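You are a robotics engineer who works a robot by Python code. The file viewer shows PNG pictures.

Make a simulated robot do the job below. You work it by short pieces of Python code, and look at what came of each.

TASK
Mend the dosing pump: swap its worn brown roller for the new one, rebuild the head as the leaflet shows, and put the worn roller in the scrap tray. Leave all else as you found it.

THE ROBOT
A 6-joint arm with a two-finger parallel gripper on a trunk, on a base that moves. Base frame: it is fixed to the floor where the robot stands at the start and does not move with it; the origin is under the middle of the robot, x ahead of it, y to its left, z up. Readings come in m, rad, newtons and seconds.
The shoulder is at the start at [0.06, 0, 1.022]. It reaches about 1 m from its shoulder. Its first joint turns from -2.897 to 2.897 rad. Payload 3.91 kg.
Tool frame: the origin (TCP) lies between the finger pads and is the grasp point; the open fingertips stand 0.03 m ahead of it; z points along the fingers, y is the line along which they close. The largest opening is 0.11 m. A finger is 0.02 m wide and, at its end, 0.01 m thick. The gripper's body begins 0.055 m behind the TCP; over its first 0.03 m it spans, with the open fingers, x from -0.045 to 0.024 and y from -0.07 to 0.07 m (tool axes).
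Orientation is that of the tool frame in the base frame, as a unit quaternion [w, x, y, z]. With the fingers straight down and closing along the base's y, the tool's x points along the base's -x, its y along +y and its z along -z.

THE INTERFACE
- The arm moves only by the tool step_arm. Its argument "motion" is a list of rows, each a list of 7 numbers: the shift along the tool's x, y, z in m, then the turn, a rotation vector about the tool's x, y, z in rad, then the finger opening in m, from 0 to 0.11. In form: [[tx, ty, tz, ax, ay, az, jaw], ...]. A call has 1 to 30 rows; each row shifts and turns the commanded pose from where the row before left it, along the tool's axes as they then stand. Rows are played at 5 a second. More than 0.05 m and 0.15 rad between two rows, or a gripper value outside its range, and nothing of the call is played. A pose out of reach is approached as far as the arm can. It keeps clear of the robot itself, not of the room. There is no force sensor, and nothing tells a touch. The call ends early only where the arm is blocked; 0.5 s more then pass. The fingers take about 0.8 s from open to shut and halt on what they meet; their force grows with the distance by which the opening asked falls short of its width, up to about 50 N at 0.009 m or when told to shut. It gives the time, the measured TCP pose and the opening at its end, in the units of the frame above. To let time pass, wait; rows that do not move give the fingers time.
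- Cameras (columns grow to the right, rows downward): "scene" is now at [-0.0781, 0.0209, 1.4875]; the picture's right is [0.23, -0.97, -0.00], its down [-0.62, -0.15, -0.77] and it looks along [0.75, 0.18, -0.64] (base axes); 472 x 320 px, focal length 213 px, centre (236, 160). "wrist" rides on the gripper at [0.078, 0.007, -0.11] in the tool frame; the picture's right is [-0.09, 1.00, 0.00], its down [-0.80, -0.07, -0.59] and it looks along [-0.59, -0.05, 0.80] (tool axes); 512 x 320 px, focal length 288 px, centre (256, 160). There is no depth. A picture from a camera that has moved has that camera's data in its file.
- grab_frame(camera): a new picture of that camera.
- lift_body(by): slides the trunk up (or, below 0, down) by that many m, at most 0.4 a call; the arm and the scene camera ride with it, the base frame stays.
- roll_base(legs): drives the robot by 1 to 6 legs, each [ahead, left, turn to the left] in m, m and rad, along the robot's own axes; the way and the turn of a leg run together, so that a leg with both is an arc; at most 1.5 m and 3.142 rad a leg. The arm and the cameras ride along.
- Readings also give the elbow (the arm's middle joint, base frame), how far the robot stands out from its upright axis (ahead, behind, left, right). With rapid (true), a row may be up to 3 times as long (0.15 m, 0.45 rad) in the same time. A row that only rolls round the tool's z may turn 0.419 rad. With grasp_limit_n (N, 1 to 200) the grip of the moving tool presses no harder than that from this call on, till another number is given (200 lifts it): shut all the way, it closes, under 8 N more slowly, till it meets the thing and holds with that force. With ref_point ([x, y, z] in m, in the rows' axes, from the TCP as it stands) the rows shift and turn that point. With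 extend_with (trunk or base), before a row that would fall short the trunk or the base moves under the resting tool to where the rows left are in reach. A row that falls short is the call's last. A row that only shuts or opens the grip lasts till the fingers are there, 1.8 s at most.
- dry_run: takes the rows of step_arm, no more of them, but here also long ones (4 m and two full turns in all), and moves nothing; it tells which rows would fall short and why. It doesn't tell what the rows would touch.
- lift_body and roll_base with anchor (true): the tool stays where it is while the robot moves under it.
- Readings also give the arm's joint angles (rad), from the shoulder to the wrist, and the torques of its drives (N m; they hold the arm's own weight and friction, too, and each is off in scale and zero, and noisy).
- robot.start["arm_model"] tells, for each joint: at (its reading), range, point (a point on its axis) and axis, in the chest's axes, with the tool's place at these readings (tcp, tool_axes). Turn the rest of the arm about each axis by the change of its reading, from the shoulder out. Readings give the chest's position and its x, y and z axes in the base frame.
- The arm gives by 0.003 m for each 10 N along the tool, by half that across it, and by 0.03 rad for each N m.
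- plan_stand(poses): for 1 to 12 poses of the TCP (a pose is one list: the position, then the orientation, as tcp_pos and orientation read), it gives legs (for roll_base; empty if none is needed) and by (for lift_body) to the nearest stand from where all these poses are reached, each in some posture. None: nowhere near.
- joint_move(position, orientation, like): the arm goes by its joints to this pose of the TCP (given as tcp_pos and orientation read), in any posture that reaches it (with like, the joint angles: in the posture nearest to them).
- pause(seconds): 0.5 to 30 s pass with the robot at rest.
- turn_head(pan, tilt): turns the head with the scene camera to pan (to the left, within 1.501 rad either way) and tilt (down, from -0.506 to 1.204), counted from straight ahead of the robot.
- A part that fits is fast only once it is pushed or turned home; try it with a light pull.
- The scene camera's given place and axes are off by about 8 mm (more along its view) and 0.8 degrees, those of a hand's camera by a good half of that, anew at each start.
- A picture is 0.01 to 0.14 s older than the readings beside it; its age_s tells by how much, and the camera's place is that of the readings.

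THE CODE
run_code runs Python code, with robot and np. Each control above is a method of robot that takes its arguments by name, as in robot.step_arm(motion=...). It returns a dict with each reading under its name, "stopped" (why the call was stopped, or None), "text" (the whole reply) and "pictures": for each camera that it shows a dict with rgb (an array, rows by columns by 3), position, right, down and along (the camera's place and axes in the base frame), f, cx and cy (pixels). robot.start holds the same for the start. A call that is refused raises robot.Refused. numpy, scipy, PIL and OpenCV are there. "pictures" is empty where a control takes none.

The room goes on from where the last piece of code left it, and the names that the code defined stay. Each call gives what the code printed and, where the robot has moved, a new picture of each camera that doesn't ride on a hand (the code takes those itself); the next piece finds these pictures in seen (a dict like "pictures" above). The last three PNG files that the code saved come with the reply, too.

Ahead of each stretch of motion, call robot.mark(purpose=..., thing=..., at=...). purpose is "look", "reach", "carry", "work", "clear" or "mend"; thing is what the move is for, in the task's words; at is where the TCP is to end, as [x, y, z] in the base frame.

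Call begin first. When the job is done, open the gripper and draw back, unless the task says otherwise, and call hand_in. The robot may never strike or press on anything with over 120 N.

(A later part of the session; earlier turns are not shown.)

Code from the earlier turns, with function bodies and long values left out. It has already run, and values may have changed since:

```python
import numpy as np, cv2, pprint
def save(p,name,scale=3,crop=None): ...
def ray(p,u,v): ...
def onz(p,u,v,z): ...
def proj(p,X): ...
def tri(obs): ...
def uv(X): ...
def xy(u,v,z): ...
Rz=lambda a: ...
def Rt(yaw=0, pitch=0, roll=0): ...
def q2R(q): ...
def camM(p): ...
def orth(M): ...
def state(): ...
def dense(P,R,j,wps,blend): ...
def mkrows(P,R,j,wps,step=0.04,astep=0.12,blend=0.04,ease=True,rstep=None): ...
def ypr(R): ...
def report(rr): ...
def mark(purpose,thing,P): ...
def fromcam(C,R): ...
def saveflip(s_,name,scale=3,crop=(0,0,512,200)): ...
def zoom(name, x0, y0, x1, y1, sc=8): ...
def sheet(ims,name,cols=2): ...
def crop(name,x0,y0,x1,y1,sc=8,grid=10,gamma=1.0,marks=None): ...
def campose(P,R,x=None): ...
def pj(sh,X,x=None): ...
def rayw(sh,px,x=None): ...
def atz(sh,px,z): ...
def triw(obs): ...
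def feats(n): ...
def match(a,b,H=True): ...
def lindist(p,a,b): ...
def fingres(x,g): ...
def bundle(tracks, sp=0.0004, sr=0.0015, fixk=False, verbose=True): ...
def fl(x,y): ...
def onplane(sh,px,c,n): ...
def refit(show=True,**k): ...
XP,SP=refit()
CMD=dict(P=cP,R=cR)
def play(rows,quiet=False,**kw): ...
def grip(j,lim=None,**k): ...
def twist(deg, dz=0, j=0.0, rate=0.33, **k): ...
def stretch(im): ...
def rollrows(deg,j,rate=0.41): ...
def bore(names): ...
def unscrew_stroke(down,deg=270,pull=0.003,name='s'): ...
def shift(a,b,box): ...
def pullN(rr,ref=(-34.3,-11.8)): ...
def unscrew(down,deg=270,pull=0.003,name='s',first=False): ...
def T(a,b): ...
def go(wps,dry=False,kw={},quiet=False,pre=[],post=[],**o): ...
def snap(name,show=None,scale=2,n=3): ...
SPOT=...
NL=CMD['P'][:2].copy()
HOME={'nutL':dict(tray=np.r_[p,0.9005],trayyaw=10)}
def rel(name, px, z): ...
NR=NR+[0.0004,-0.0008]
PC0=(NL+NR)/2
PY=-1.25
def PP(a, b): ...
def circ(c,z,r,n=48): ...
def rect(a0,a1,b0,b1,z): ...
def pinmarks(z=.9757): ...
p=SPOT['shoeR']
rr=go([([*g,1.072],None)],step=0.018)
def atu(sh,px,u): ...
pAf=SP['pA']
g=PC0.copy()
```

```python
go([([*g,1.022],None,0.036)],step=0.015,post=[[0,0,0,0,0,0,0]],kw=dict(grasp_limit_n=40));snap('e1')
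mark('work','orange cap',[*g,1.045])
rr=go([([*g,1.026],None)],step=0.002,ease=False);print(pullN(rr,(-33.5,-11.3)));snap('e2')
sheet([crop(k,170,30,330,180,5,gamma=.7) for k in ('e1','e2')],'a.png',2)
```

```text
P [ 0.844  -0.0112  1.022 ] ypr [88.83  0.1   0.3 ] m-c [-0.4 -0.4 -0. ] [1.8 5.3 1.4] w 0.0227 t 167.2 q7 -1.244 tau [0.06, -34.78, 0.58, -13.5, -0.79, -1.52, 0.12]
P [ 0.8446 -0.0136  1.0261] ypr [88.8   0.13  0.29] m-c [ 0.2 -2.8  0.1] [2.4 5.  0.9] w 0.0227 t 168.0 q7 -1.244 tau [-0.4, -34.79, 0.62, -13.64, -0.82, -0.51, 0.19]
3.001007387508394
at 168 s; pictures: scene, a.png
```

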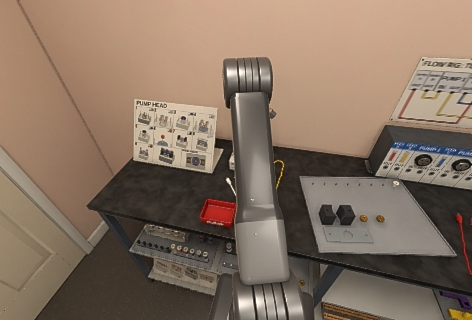

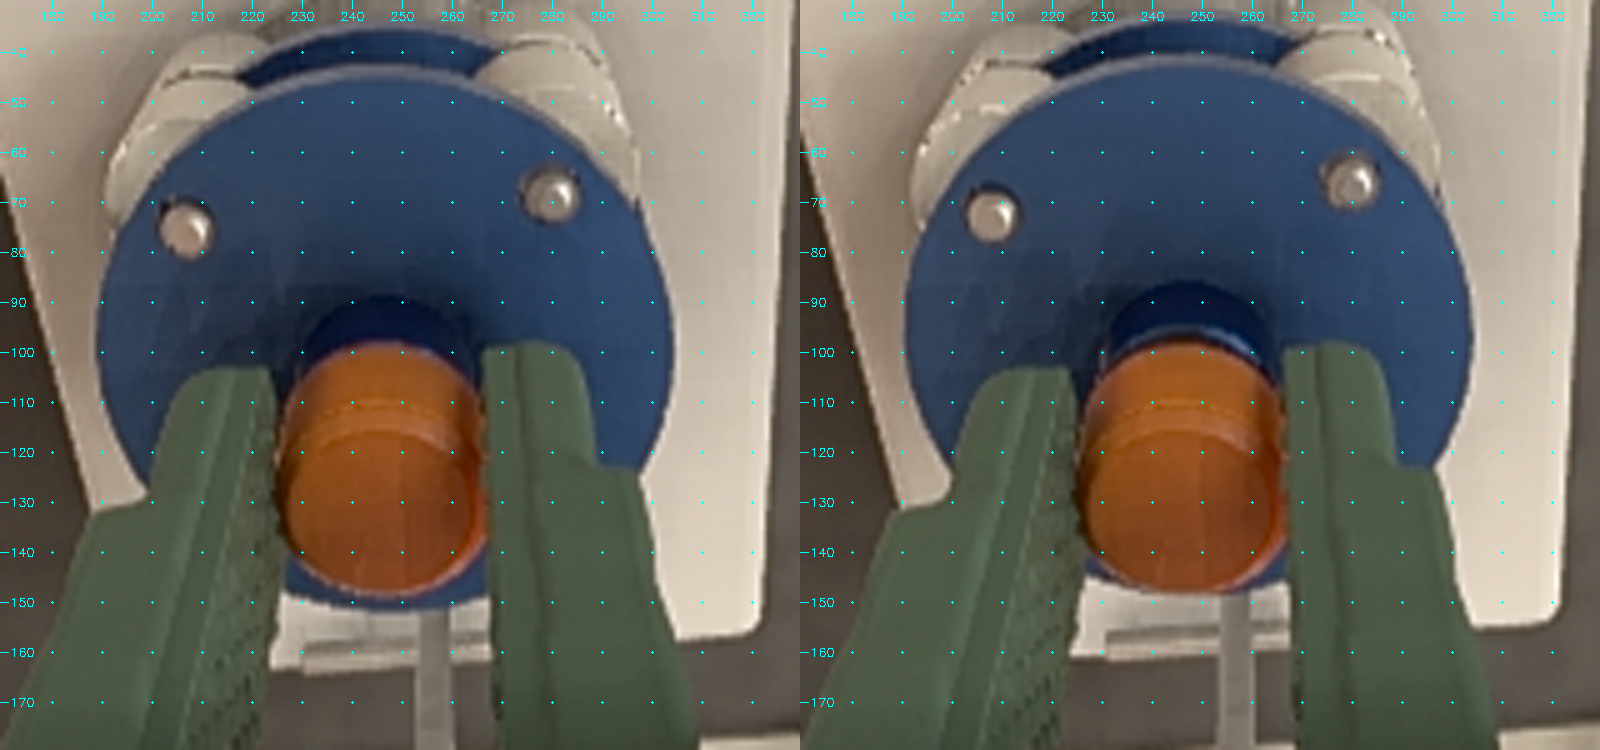

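```python
p=SPOT['cap']
mark('carry','orange cap',[*p,0.8975])
go([([*g,1.044],None)],step=0.009);snap('e3')
HOME['cap']=dict(pump=np.r_[g,1.022],pumpyaw=90+PY,tray=np.r_[p,0.8975],trayyaw=90)
go([([*g,1.07],None),([0.77,-0.25,1.06],Rt(90)),([*p,0.97],Rt(90)),([*p,0.908],None)],blend=[0.015,0.1,0.04],quiet=True)
go([([*p,0.8975],None)],step=0.006);snap('e4')
mark('clear','orange cap',[*p,0.95])
grip(0.036,30);snap('e5')
mark('reach','top blue disc',[*g,1.006])
go([([*p,0.97],None),([0.77,-0.22,1.07],Rt(90),0.036),([*g,1.07],Rt(90+PY)),([*g,1.042],None)],blend=[0.04,0.08,0.02])
snap('f0')
sheet([crop(k,170,30,330,180,3,gamma=.7) for k in ('e3','e4','e5')],'a.png',3)
sheet([crop('f0',150,0,350,195,6,gamma=.7,marks=[pj('f0',m) for m in [circ(PC0,.9895,.010),circ(PC0,.9735,.036),circ(NL,.995,.003)]+pinmarks(.9745)])],'b.png',1)
```

```text
P [ 0.8466 -0.0105  1.0436] ypr [88.9   0.11  0.19] m-c [ 2.2  0.3 -0.4] [2.  3.3 2.5] w 0.0227 t 169.1 q7 -1.244 tau [0.75, -34.02, 0.78, -11.78, -0.8, 0.0, 0.11]
P [ 0.7022 -0.5055  0.8976] ypr [89.79  0.34  0.3 ] m-c [ 0.8 -0.9  0.1] [ 6.   5.3 -3.6] w 0.0227 t 174.7 q7 -2.082 tau [0.43, -31.92, 0.64, -6.94, -0.57, 0.04, 0.22]
P [ 0.7026 -0.5059  0.8966] ypr [89.79  0.51  0.22] m-c [ 1.2 -1.3 -0.9] [ 8.9  3.8 -3.7] w 0.0364 t 175.5 q7 -2.084 tau [-0.02, -33.52, 0.79, -8.45, -0.64, -0.1, 0.29]
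P [ 0.8441 -0.0108  1.0426] ypr [88.71 -0.03 -0.04] m-c [-0.2 -0.   0.6] [-0.5 -0.7 -0.6] w 0.0364 t 180.0 q7 -1.241 tau [-0.01, -33.5, -0.13, -11.41, -0.64, -0.01, 0.13]
at 180 s; pictures: scene, a.png, b.png
```

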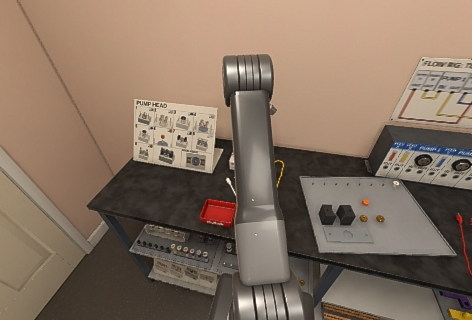

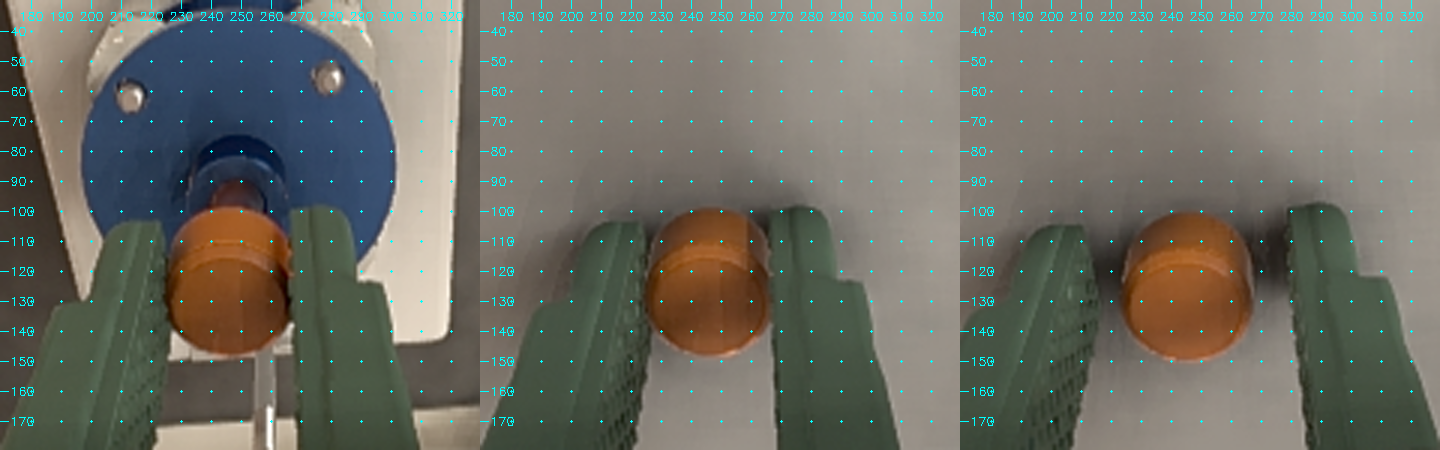

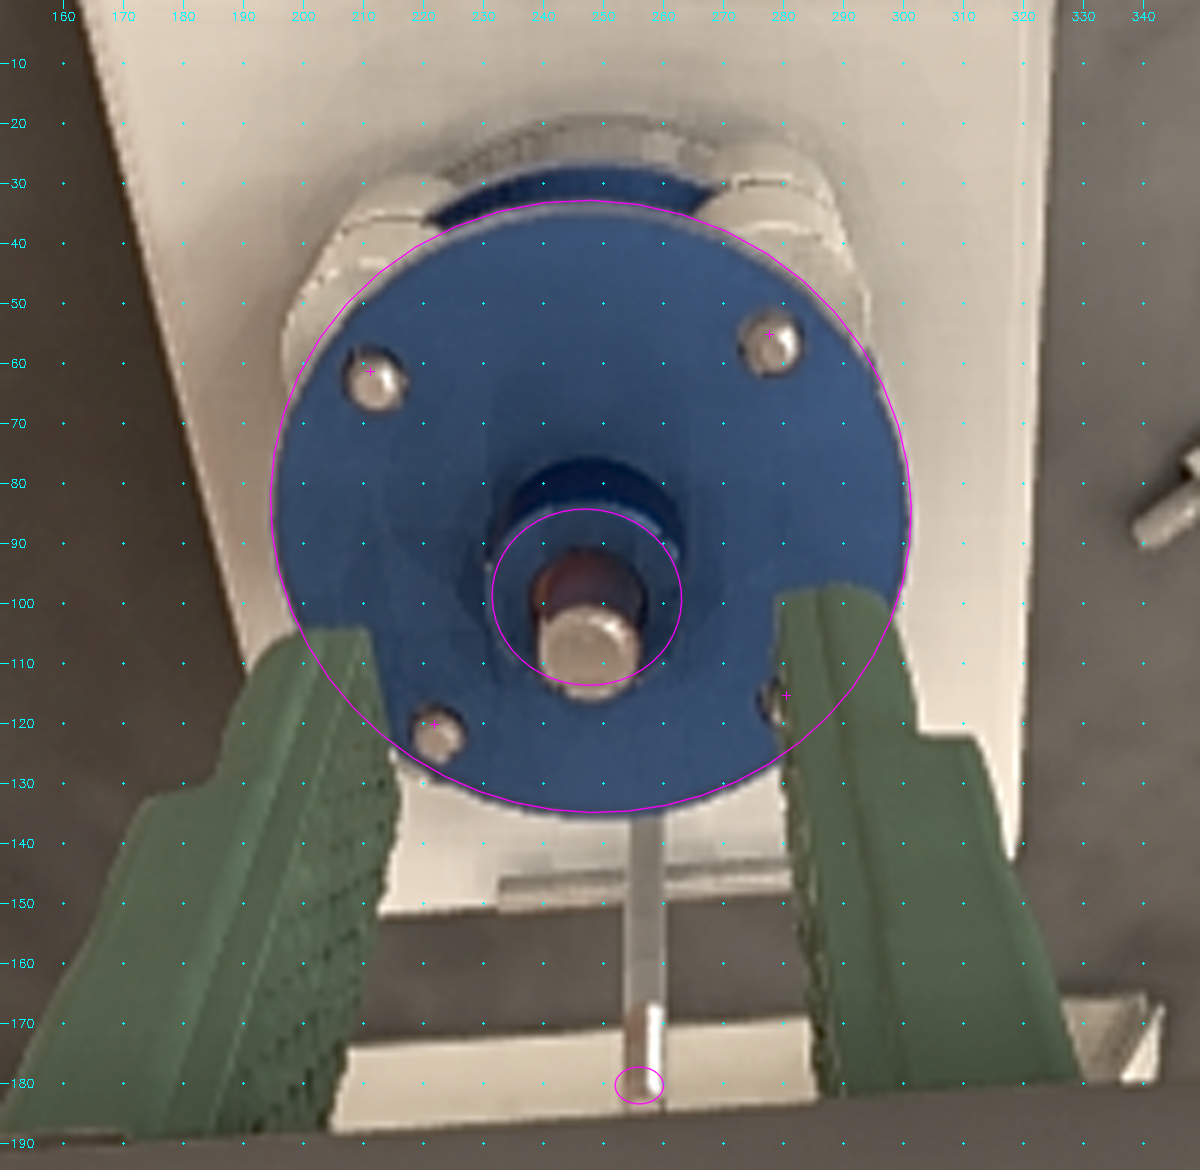

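```python
go([([*g,1.006],None,0.032)],step=0.015,post=[[0,0,0,0,0,0,0]],kw=dict(grasp_limit_n=30));snap('f1')
p=SPOT['disc1']
mark('carry','top blue disc',[*p,0.9022])
rr=go([([*g,1.043],None)],step=0.01);snap('f2');print(pullN(rr,(-33.5,-11.3)))
sheet([crop(k,170,20,330,185,5,gamma=.7) for k in ('f1','f2')],'a.png',2)
```

```text
P [ 0.8449 -0.0135  1.0058] ypr [88.77 -0.08  0.14] m-c [ 0.5 -2.7 -0.2] [-1.4  2.5  0.4] w 0.0194 t 182.0 q7 -1.241 tau [1.13, -33.59, 0.47, -12.03, -1.02, -0.17, 0.17]
P [ 0.8451 -0.0116  1.0449] ypr [88.74 -0.09  0.04] m-c [ 0.7 -0.8  1.9] [-1.5  0.7 -0.2] w 0.0194 t 183.4 q7 -1.241 tau [0.44, -34.28, 0.43, -11.87, -0.77, 0.04, 0.17]
1.2471457353928814
at 183 s; pictures: scene, a.png
```

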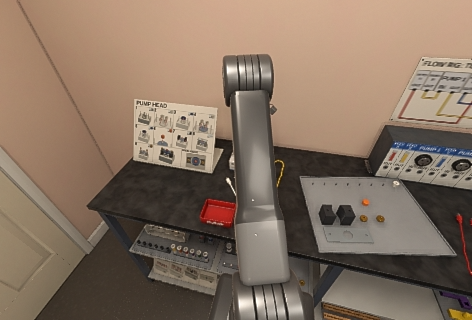

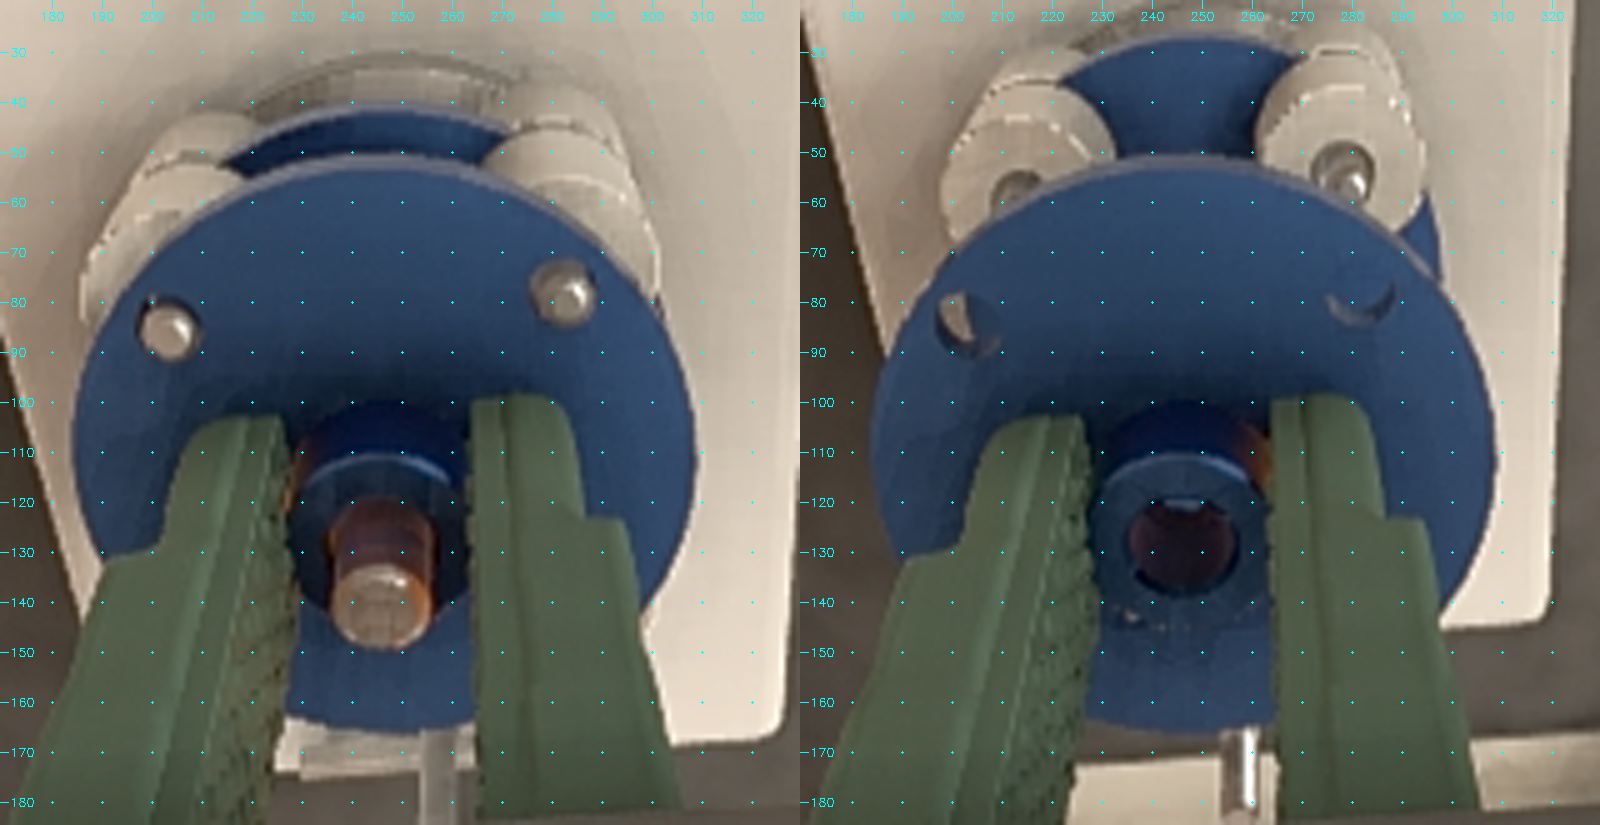

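```python
HOME['disc1']=dict(pump=np.r_[g,1.006],pumpyaw=90+PY,tray=np.r_[p,0.9025],trayyaw=90+PY)
go([([*g,1.07],None),([0.78,-0.23,1.06],None),([*p,0.985],None),([*p,0.913],None)],blend=[0.015,0.1,0.04],quiet=True)
go([([*p,0.9027],None)],step=0.006);snap('f3')
mark('clear','top blue disc',[*p,0.95])
grip(0.034);snap('f4')
PIN={'FR':(-.0212,-.0212),'BL':(.0212,.0212),'FL':(-.0212,.0212),'BR':(.0212,-.0212)}
RY={'FR':45+PY,'BL':45+PY,'FL':135+PY,'BR':135+PY}
g=PP(*PIN['FR'])
mark('reach','upper front right roller',[*g,0.9845])
go([([*p,0.975],None),([0.77,-0.22,1.065],Rt(60),0.034),([*g,1.065],Rt(RY['FR'])),([*g,1.02],None)],blend=[0.04,0.08,0.025])
snap('g0')
sheet([crop(k,170,20,330,185,5,gamma=.7) for k in ('f3','f4')],'a.png',2)
sheet([crop('g0',150,10,350,195,6,gamma=.9,marks=[pj('g0',m) for m in [circ(PC0,.999,.005)]+[circ(PP(*v),.9695,.011) for v in PIN.values()]+pinmarks(.9755)])],'b.png',1)
```

```text
P [ 0.6876 -0.4268  0.9029] ypr [88.74  0.17  0.08] m-c [ 0.9 -0.8  0.2] [ 3.1  1.4 -0.3] w 0.0194 t 188.6 q7 -1.951 tau [-0.17, -30.54, 0.53, -7.1, -0.64, -0.1, 0.14]
P [ 0.6872 -0.4269  0.903 ] ypr [88.74  0.22  0.15] m-c [ 0.6 -0.9  0.3] [ 4.   2.5 -0.2] w 0.0346 t 189.4 q7 -1.953 tau [0.35, -30.37, 1.31, -7.85, -0.51, -0.01, 0.24]
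P [ 0.8234 -0.0333  1.0203] ypr [44.2  -0.12 -0.13] m-c [ 0.7 -1.7  0.3] [-3.1 -0.1  7.8] w 0.0346 t 193.5 q7 -0.483 tau [0.06, -32.65, 0.45, -10.33, -0.74, 0.04, 0.21]
at 193 s; pictures: scene, a.png, b.png
```

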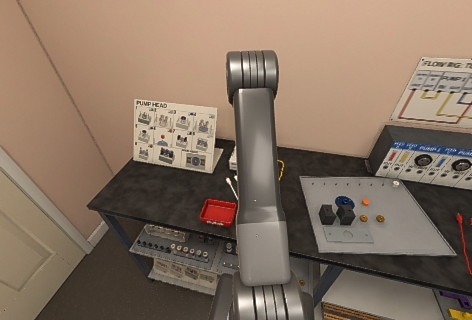

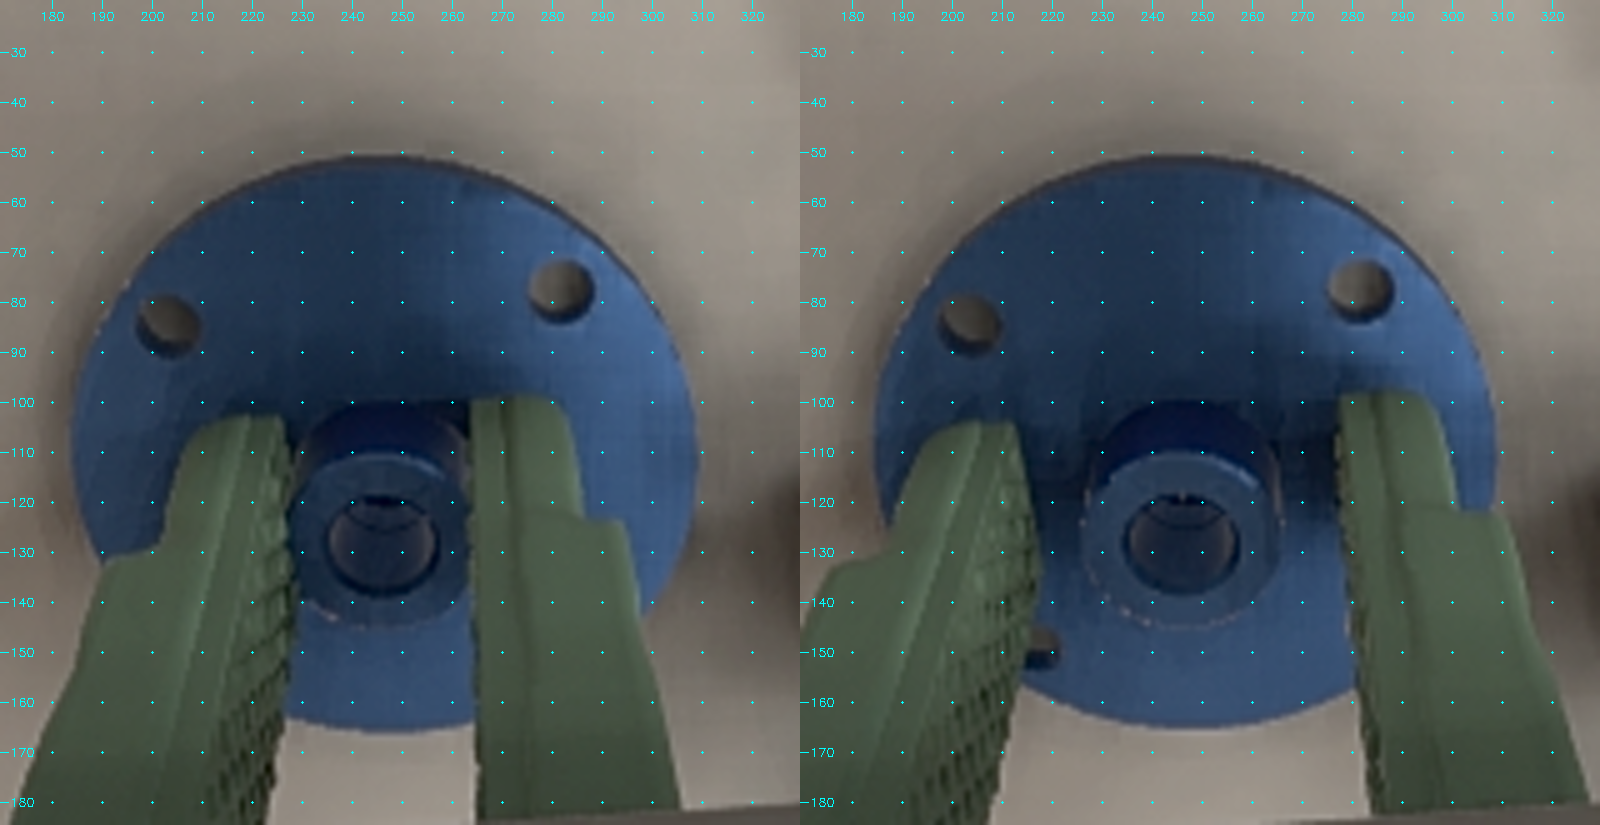

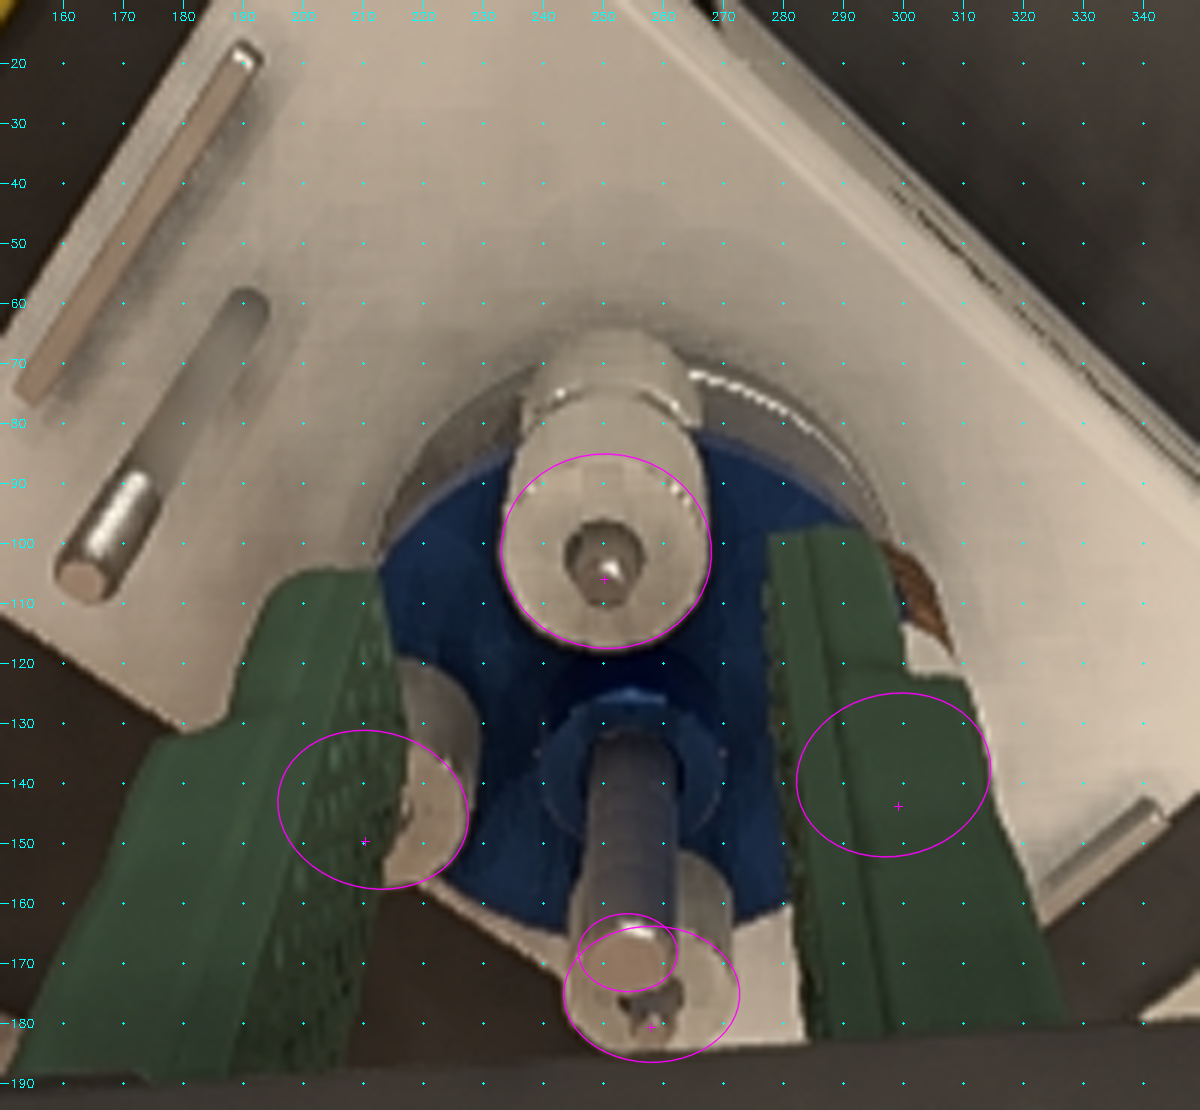

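```python
SPOT.update({'FR':T(.215,.08),'BL':T(.16,.08),'FL':T(.105,.08),'BR':T(.05,.08),'worn':T(.275,.08)})
NAME={'FR':'upper front right roller','BL':'upper back left roller','FL':'upper front left roller','BR':'upper back right roller'}
def take_roller(key,pin,zg,name,tag):
    g=PP(*PIN[pin]);p=SPOT[key]
    rr=go([([*g,zg],None,0.032)],step=0.015,post=[[0,0,0,0,0,0,0]],kw=dict(grasp_limit_n=25));snap(tag+'1')
    assert 0.018<rr['width']<0.024
    mark('carry',name,[*p,0.899])
    go([([*g,1.02],None)],step=0.014,quiet=True);snap(tag+'2')
    go([([*g,1.065],None),([0.78,-0.2,1.06],None),([*p,0.985],None),([*p,0.909],None)],blend=[0.02,0.08,0.04],quiet=True)
    go([([*p,0.8988],None)],step=0.006);snap(tag+'3')
    HOME[key]=dict(pump=np.r_[g,zg],pumpyaw=RY[pin],tray=np.r_[p,0.8988],trayyaw=RY[pin])
    mark('clear',name,[*p,0.95])
    grip(0.033,quiet=True);snap(tag+'4')
    return [crop(tag+k,190,50,310,170,4,gamma=.9) for k in '1234']
def to_pump(g,yaw,z,jaw,zup=0.975):
    y0=ypr(CMD['R'])[0]
    go([([*CMD['P'][:2],zup],None),([0.77,-0.2,1.065],Rt(y0+(yaw-y0)*.65),jaw),([*g,1.065],Rt(yaw)),([*g,z],None)],blend=[0.04,0.08,0.025],astep=0.14)
def rotormarks(n,zr=.9695,pins=PIN): return [pj(n,m) for m in [circ(PC0,.999,.005)]+[circ(PP(*PIN[v]),zr,.011) for v in pins]+pinmarks(.9755)]
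ims=take_roller('FR','FR',0.9845,NAME['FR'],'FR')
g=PP(*PIN['BL']);mark('reach',NAME['BL'],[*g,0.9845]);to_pump(g,RY['BL'],1.035,0.033);snap('BL0')
sheet(ims,'a.png',2)
sheet([crop('BL0',150,10,350,195,5,gamma=.9,marks=rotormarks('BL0'))],'b.png',1)
```

```text
P [ 0.8229 -0.033   0.9852] ypr [43.63  0.09  0.33] m-c [ 0.2 -1.4  0.7] [ 5.2  2.8 -2. ] w 0.0195 t 195.5 q7 -0.48 tau [1.0, -31.7, 0.53, -11.08, -1.06, -0.22, 0.3]
P [ 0.7698 -0.478   0.8981] ypr [43.59  0.04  0.27] m-c [ 2.4 -1.  -0.7] [ 3.8  2.7 -2.9] w 0.0195 t 203.2 q7 -1.189 tau [0.55, -32.42, 0.96, -8.31, -0.5, -0.05, 0.21]
P [0.8668 0.0093 1.0358] ypr [43.7   0.24  0.3 ] m-c [ 0.8 -0.6  0.8] [ 6.6  0.6 -0.8] w 0.0326 t 208.5 q7 -0.438 tau [0.22, -35.18, 0.49, -11.18, -0.7, -0.11, 0.13]
at 209 s; pictures: scene, a.png, b.png
```

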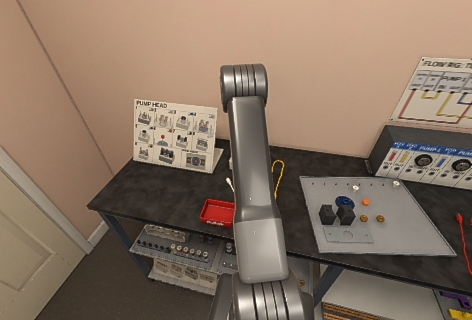

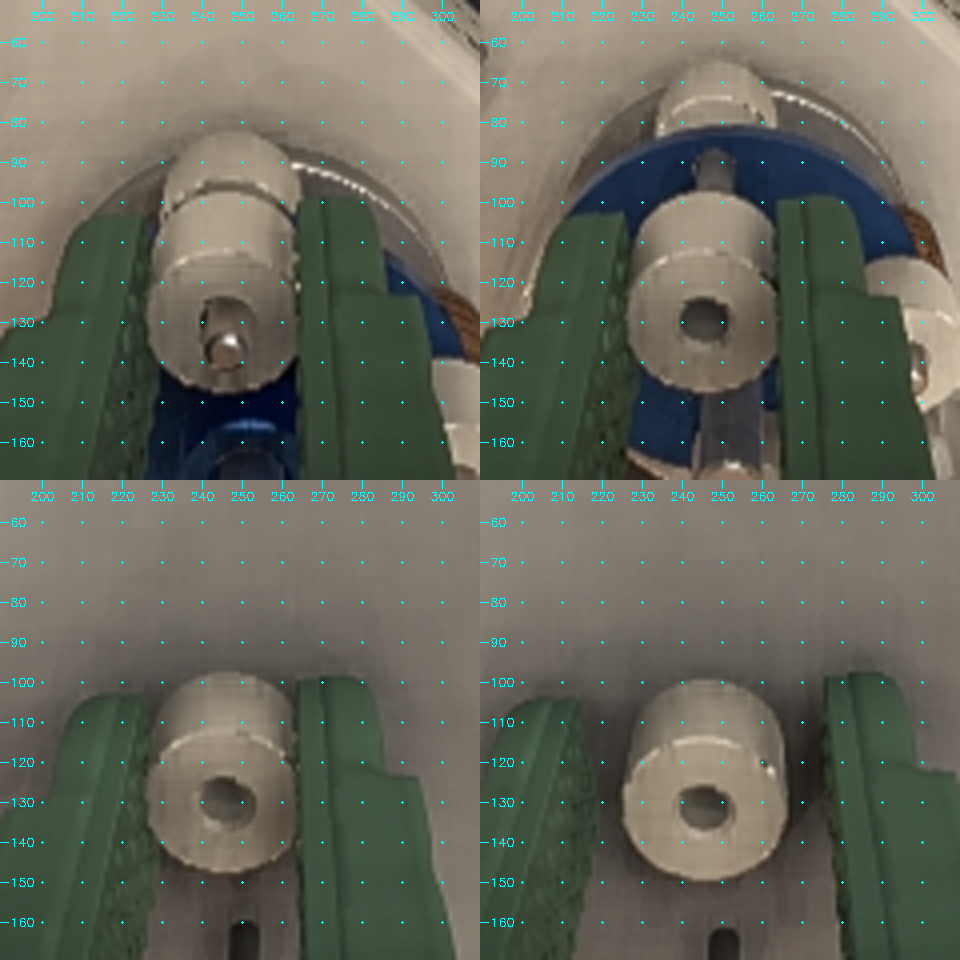

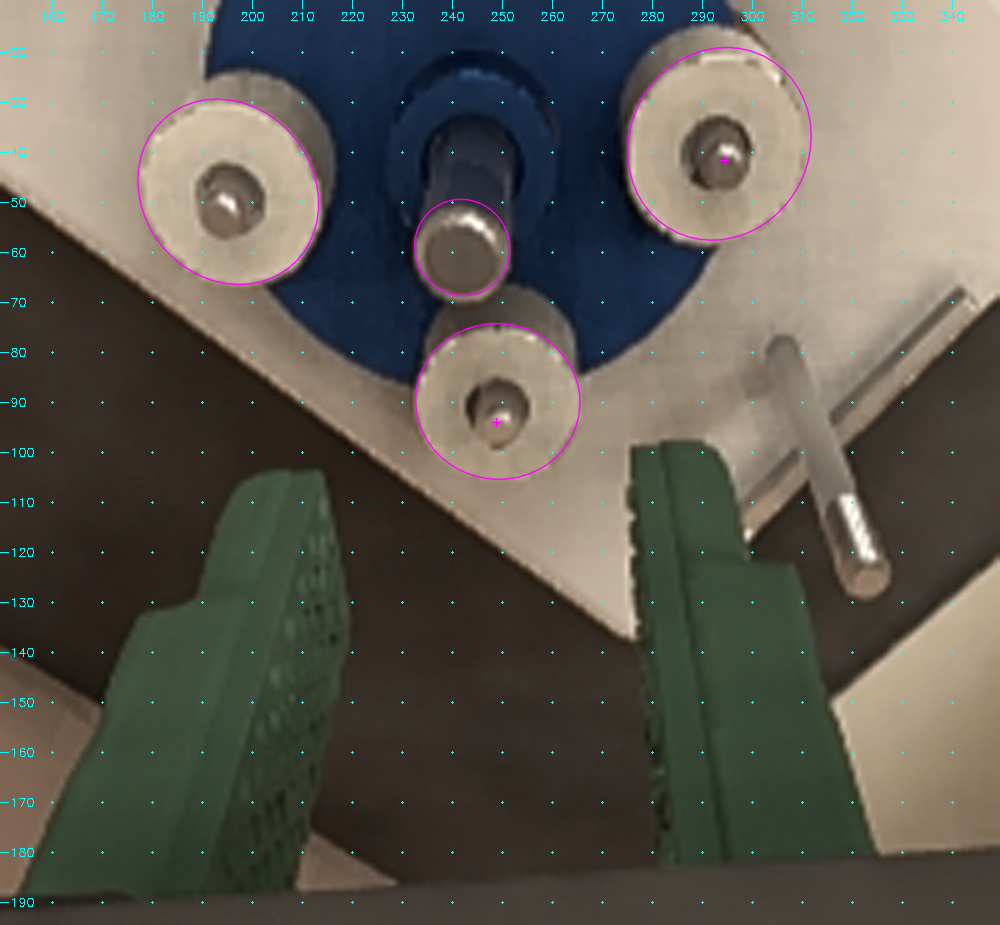

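```python
def take_roller(key,pin,zg,name,tag,zt=0.8995):
    g=PP(*PIN[pin]);p=SPOT[key]
    rr=go([([*g,zg],None,0.032)],step=0.017,post=[[0,0,0,0,0,0,0]],kw=dict(grasp_limit_n=25));snap(tag+'1')
    assert 0.017<rr['width']<0.024
    mark('carry',name,[*p,zt])
    go([([*g,1.012],None),([*g,1.075],None),([0.78,-0.2,1.06],None),([*p,0.985],None),([*p,zt+.01],None)],blend=[0,0.022,0.08,0.04],step=0.035,quiet=True);snap(tag+'2')
    go([([*p,zt],None)],step=0.006);snap(tag+'3')
    HOME[key]=dict(pump=np.r_[g,zg],pumpyaw=RY[pin],tray=np.r_[p,zt],trayyaw=RY[pin])
    mark('clear',name,[*p,0.95])
    grip(0.033,quiet=True);snap(tag+'4')
    return [crop(tag+k,190,50,310,170,4,gamma=.9) for k in '1234']
ims=take_roller('BL','BL',0.9845,NAME['BL'],'BL')
g=PP(*PIN['FL']);mark('reach',NAME['FL'],[*g,0.9845]);to_pump(g,RY['FL'],1.035,0.033);snap('FL0')
sheet(ims,'a.png',2)
sheet([crop('FL0',150,10,350,195,5,gamma=.9,marks=rotormarks('FL0'))],'b.png',1)
```

```text
P [0.8659 0.0099 0.9845] ypr [43.59 -0.1   0.28] m-c [-0.1 -0.1 -0. ] [ 2.3  4.7 -2.8] w 0.0197 t 211.2 q7 -0.438 tau [0.51, -34.94, 0.3, -11.39, -0.96, -0.19, 0.16]
P [ 0.7584 -0.4247  0.8992] ypr [43.67  0.07  0.37] m-c [ 1.1 -1.7 -0.3] [ 5.5  3.7 -1.4] w 0.0197 t 217.0 q7 -1.115 tau [0.22, -33.41, 0.47, -8.98, -0.55, -0.13, 0.28]
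P [0.8235 0.0094 1.0357] ypr [133.97   0.22   0.16] m-c [-0.1 -1.4  0.7] [0.9 4.7 3.9] w 0.0336 t 222.1 q7 -1.99 tau [0.24, -31.93, 0.99, -11.33, -0.66, 0.02, 0.13]
at 222 s; pictures: scene, a.png, b.png
```

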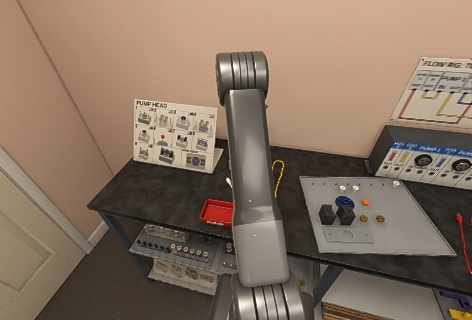

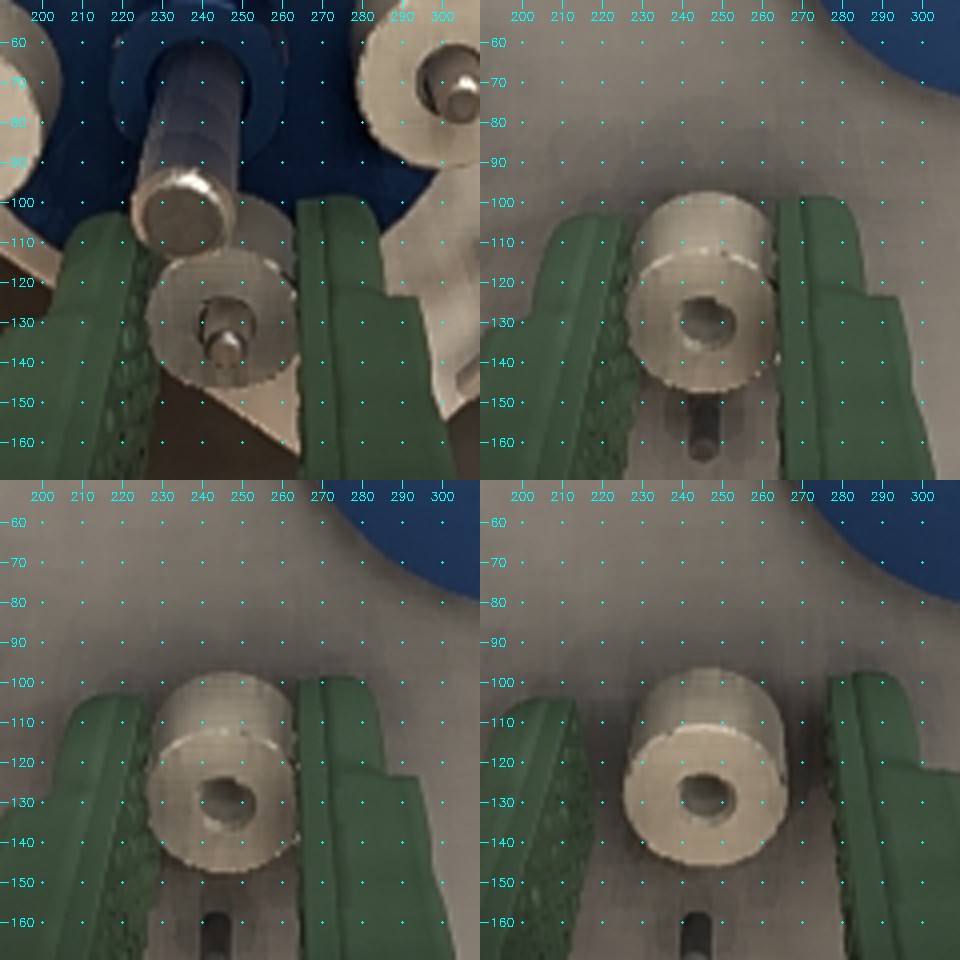

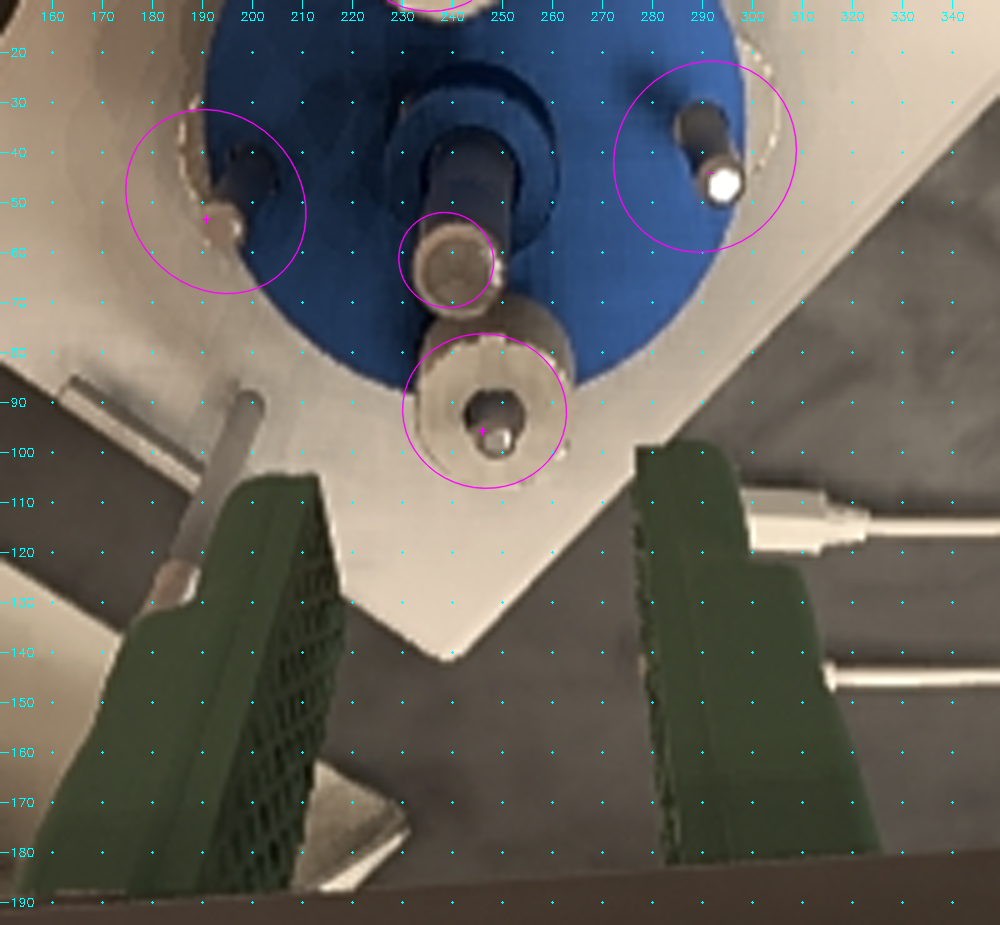

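```python
ims=take_roller('FL','FL',0.9845,NAME['FL'],'FL')
g=PP(*PIN['BR']);mark('reach',NAME['BR'],[*g,0.9845]);to_pump(g,RY['BR'],1.03,0.033);snap('BR0')
sheet(ims,'a.png',2)
sheet([crop('BR0',150,10,350,195,5,gamma=.9,marks=rotormarks('BR0',pins=['BR']))],'b.png',1)
```

```text
P [0.8246 0.0104 0.9848] ypr [133.98   0.01   0.32] m-c [ 0.9 -0.4  0.3] [-3.8  4.1  4. ] w 0.0198 t 224.4 q7 -1.988 tau [0.29, -32.47, 0.78, -10.89, -0.8, 0.03, 0.25]
P [ 0.7482 -0.3684  0.9005] ypr [133.93   0.17   0.34] m-c [1.  0.5 1. ] [-2.1  6.3  3.2] w 0.0198 t 230.3 q7 -2.608 tau [0.01, -31.31, 0.45, -8.55, -0.57, 0.06, 0.25]
P [ 0.8644 -0.0339  1.0298] ypr [133.95   0.16   0.25] m-c [-0.7 -1.4 -0.2] [-1.   5.1  3.5] w 0.0328 t 234.9 q7 -2.07 tau [-0.16, -33.96, 0.15, -11.86, -0.67, 0.05, 0.17]
at 235 s; pictures: scene, a.png, b.png
```

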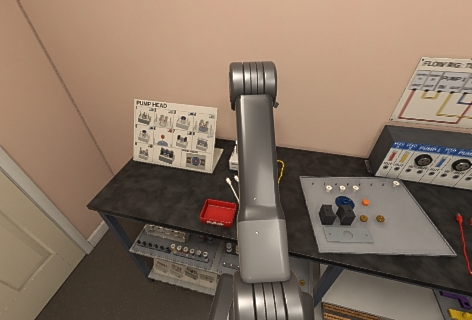

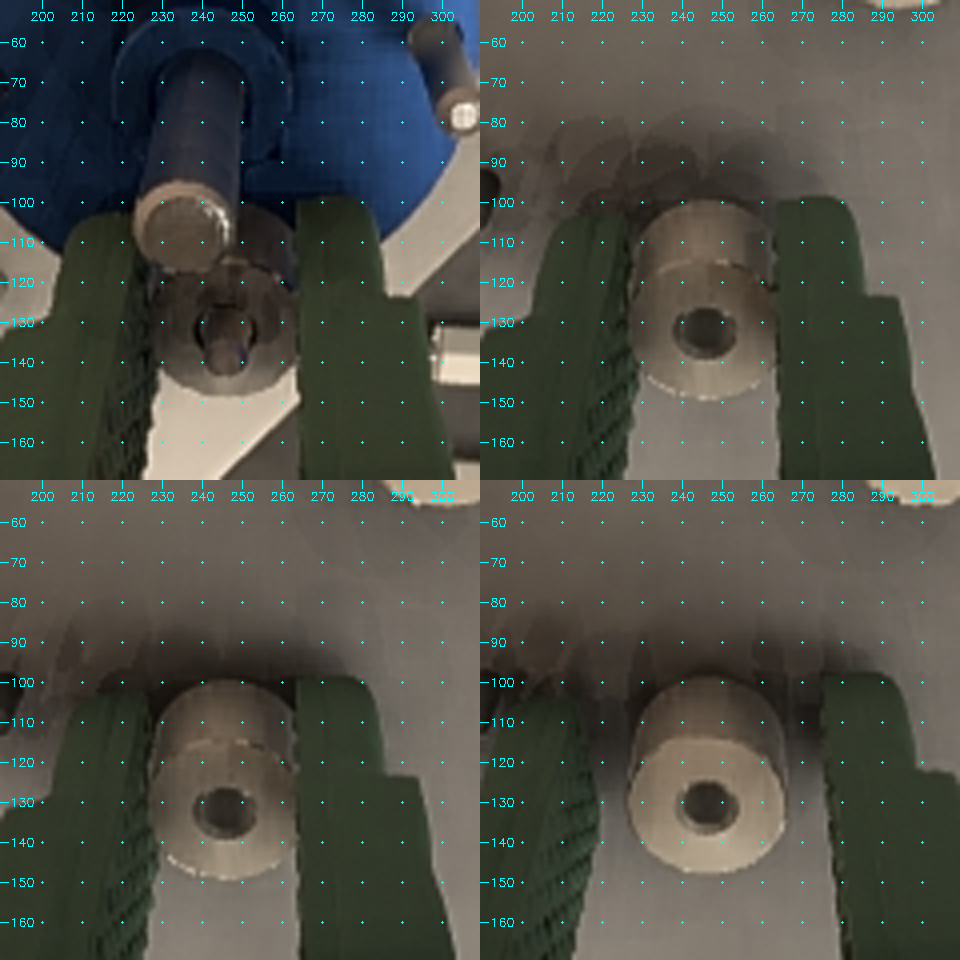

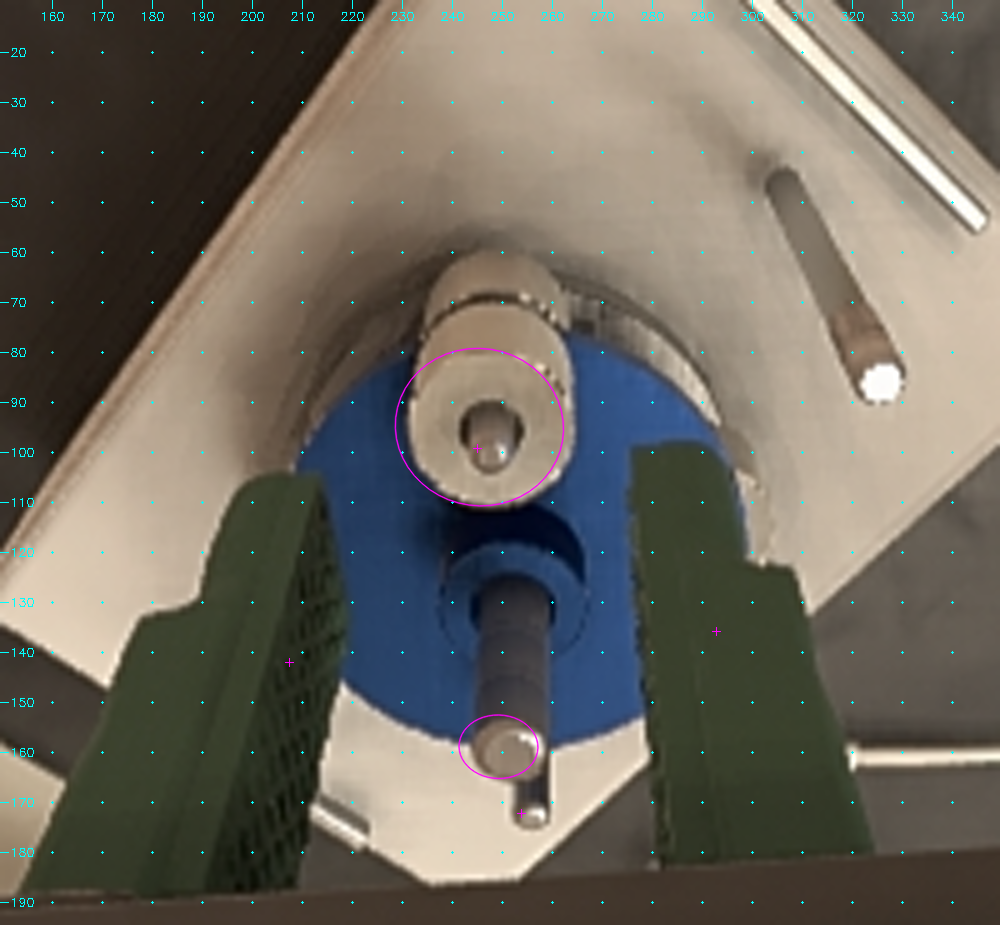

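```python
ims=take_roller('BR','BR',0.9845,NAME['BR'],'BR')
g=PC0.copy();mark('reach','middle blue disc',[*g,0.984]);to_pump(g,90+PY,1.035,0.033);snap('k0')
sheet(ims,'a.png',2)
sheet([crop('k0',150,10,350,195,5,gamma=.8,marks=rotormarks('k0',pins=[])+[pj('k0',circ(PC0,.9515,.036))])],'b.png',1)
```

```text
P [ 0.8653 -0.0343  0.984 ] ypr [133.93   0.32  -0.  ] m-c [ 0.1 -1.9 -0.5] [4.  3.8 3.2] w 0.0194 t 237.3 q7 -2.075 tau [-0.22, -34.43, 0.73, -11.98, -0.74, -0.22, 0.18]
P [ 0.7377 -0.316   0.8995] ypr [133.98   0.18   0.04] m-c [ 0.6 -1.2 -0. ] [1.8 2.6 4. ] w 0.0194 t 242.8 q7 -2.522 tau [-0.22, -30.9, 0.53, -7.59, -0.56, -0.11, 0.22]
P [ 0.8456 -0.0101  1.0334] ypr [88.7   0.25  0.25] m-c [ 1.2  0.7 -1.6] [ 4.5  4.2 -0.8] w 0.0335 t 247.3 q7 -1.243 tau [0.27, -33.82, 1.09, -11.82, -0.81, -0.02, 0.18]
at 247 s; pictures: scene, a.png, b.png
```

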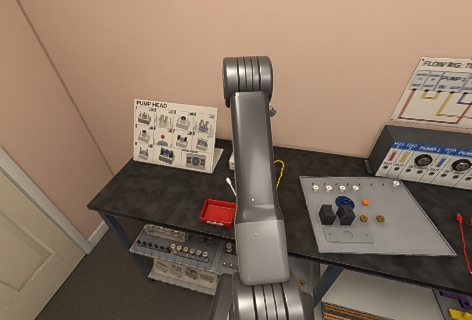

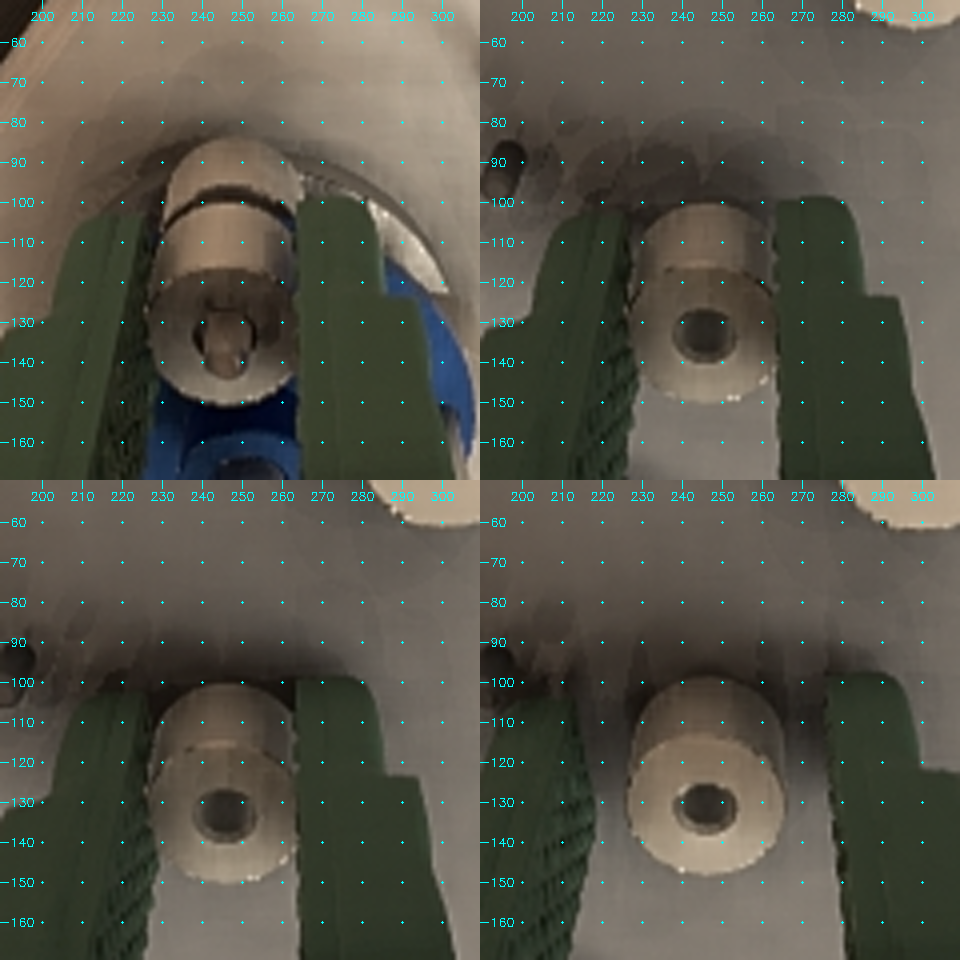

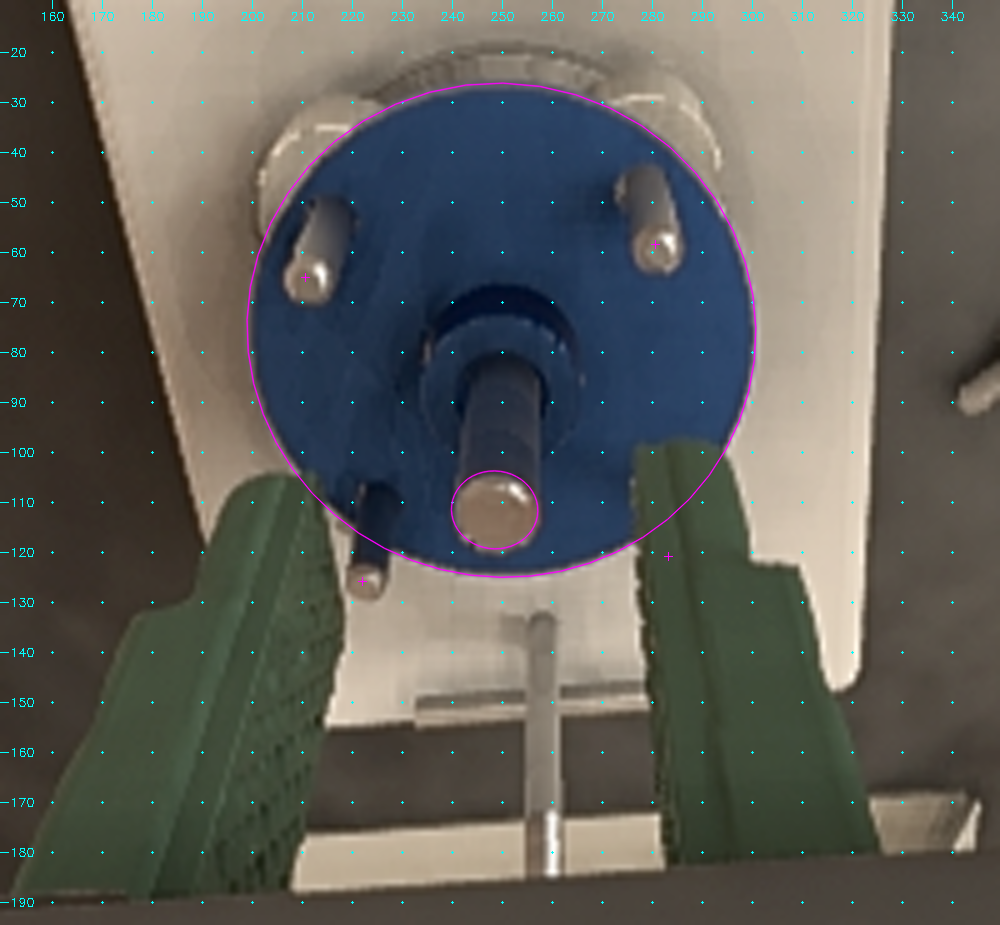

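```python
go([([*g,0.984],None,0.032)],step=0.017,post=[[0,0,0,0,0,0,0]],kw=dict(grasp_limit_n=30));snap('k1')
p=SPOT['disc2']
mark('carry','middle blue disc',[*p,0.9025])
rr=go([([*g,1.043],None)],step=0.012);snap('k2');print(pullN(rr,(-33.5,-11.3)))
sheet([crop(k,170,20,330,185,5,gamma=.7) for k in ('k1','k2')],'a.png',2)
```

```text
P [ 0.8449 -0.0106  0.9828] ypr [88.7   0.12  0.21] m-c [ 0.5  0.2 -1.2] [ 2.1  3.7 -0.9] w 0.0198 t 249.6 q7 -1.243 tau [-0.47, -34.22, 0.61, -13.41, -0.84, -0.7, 0.23]
P [ 0.845  -0.0126  1.0437] ypr [88.61  0.14  0.09] m-c [ 0.6 -1.8  0.7] [ 2.5  1.5 -2.5] w 0.0198 t 251.5 q7 -1.244 tau [0.16, -33.33, 0.23, -12.14, -0.77, 0.05, 0.29]
0.3757555406312942
at 251 s; pictures: scene, a.png
```

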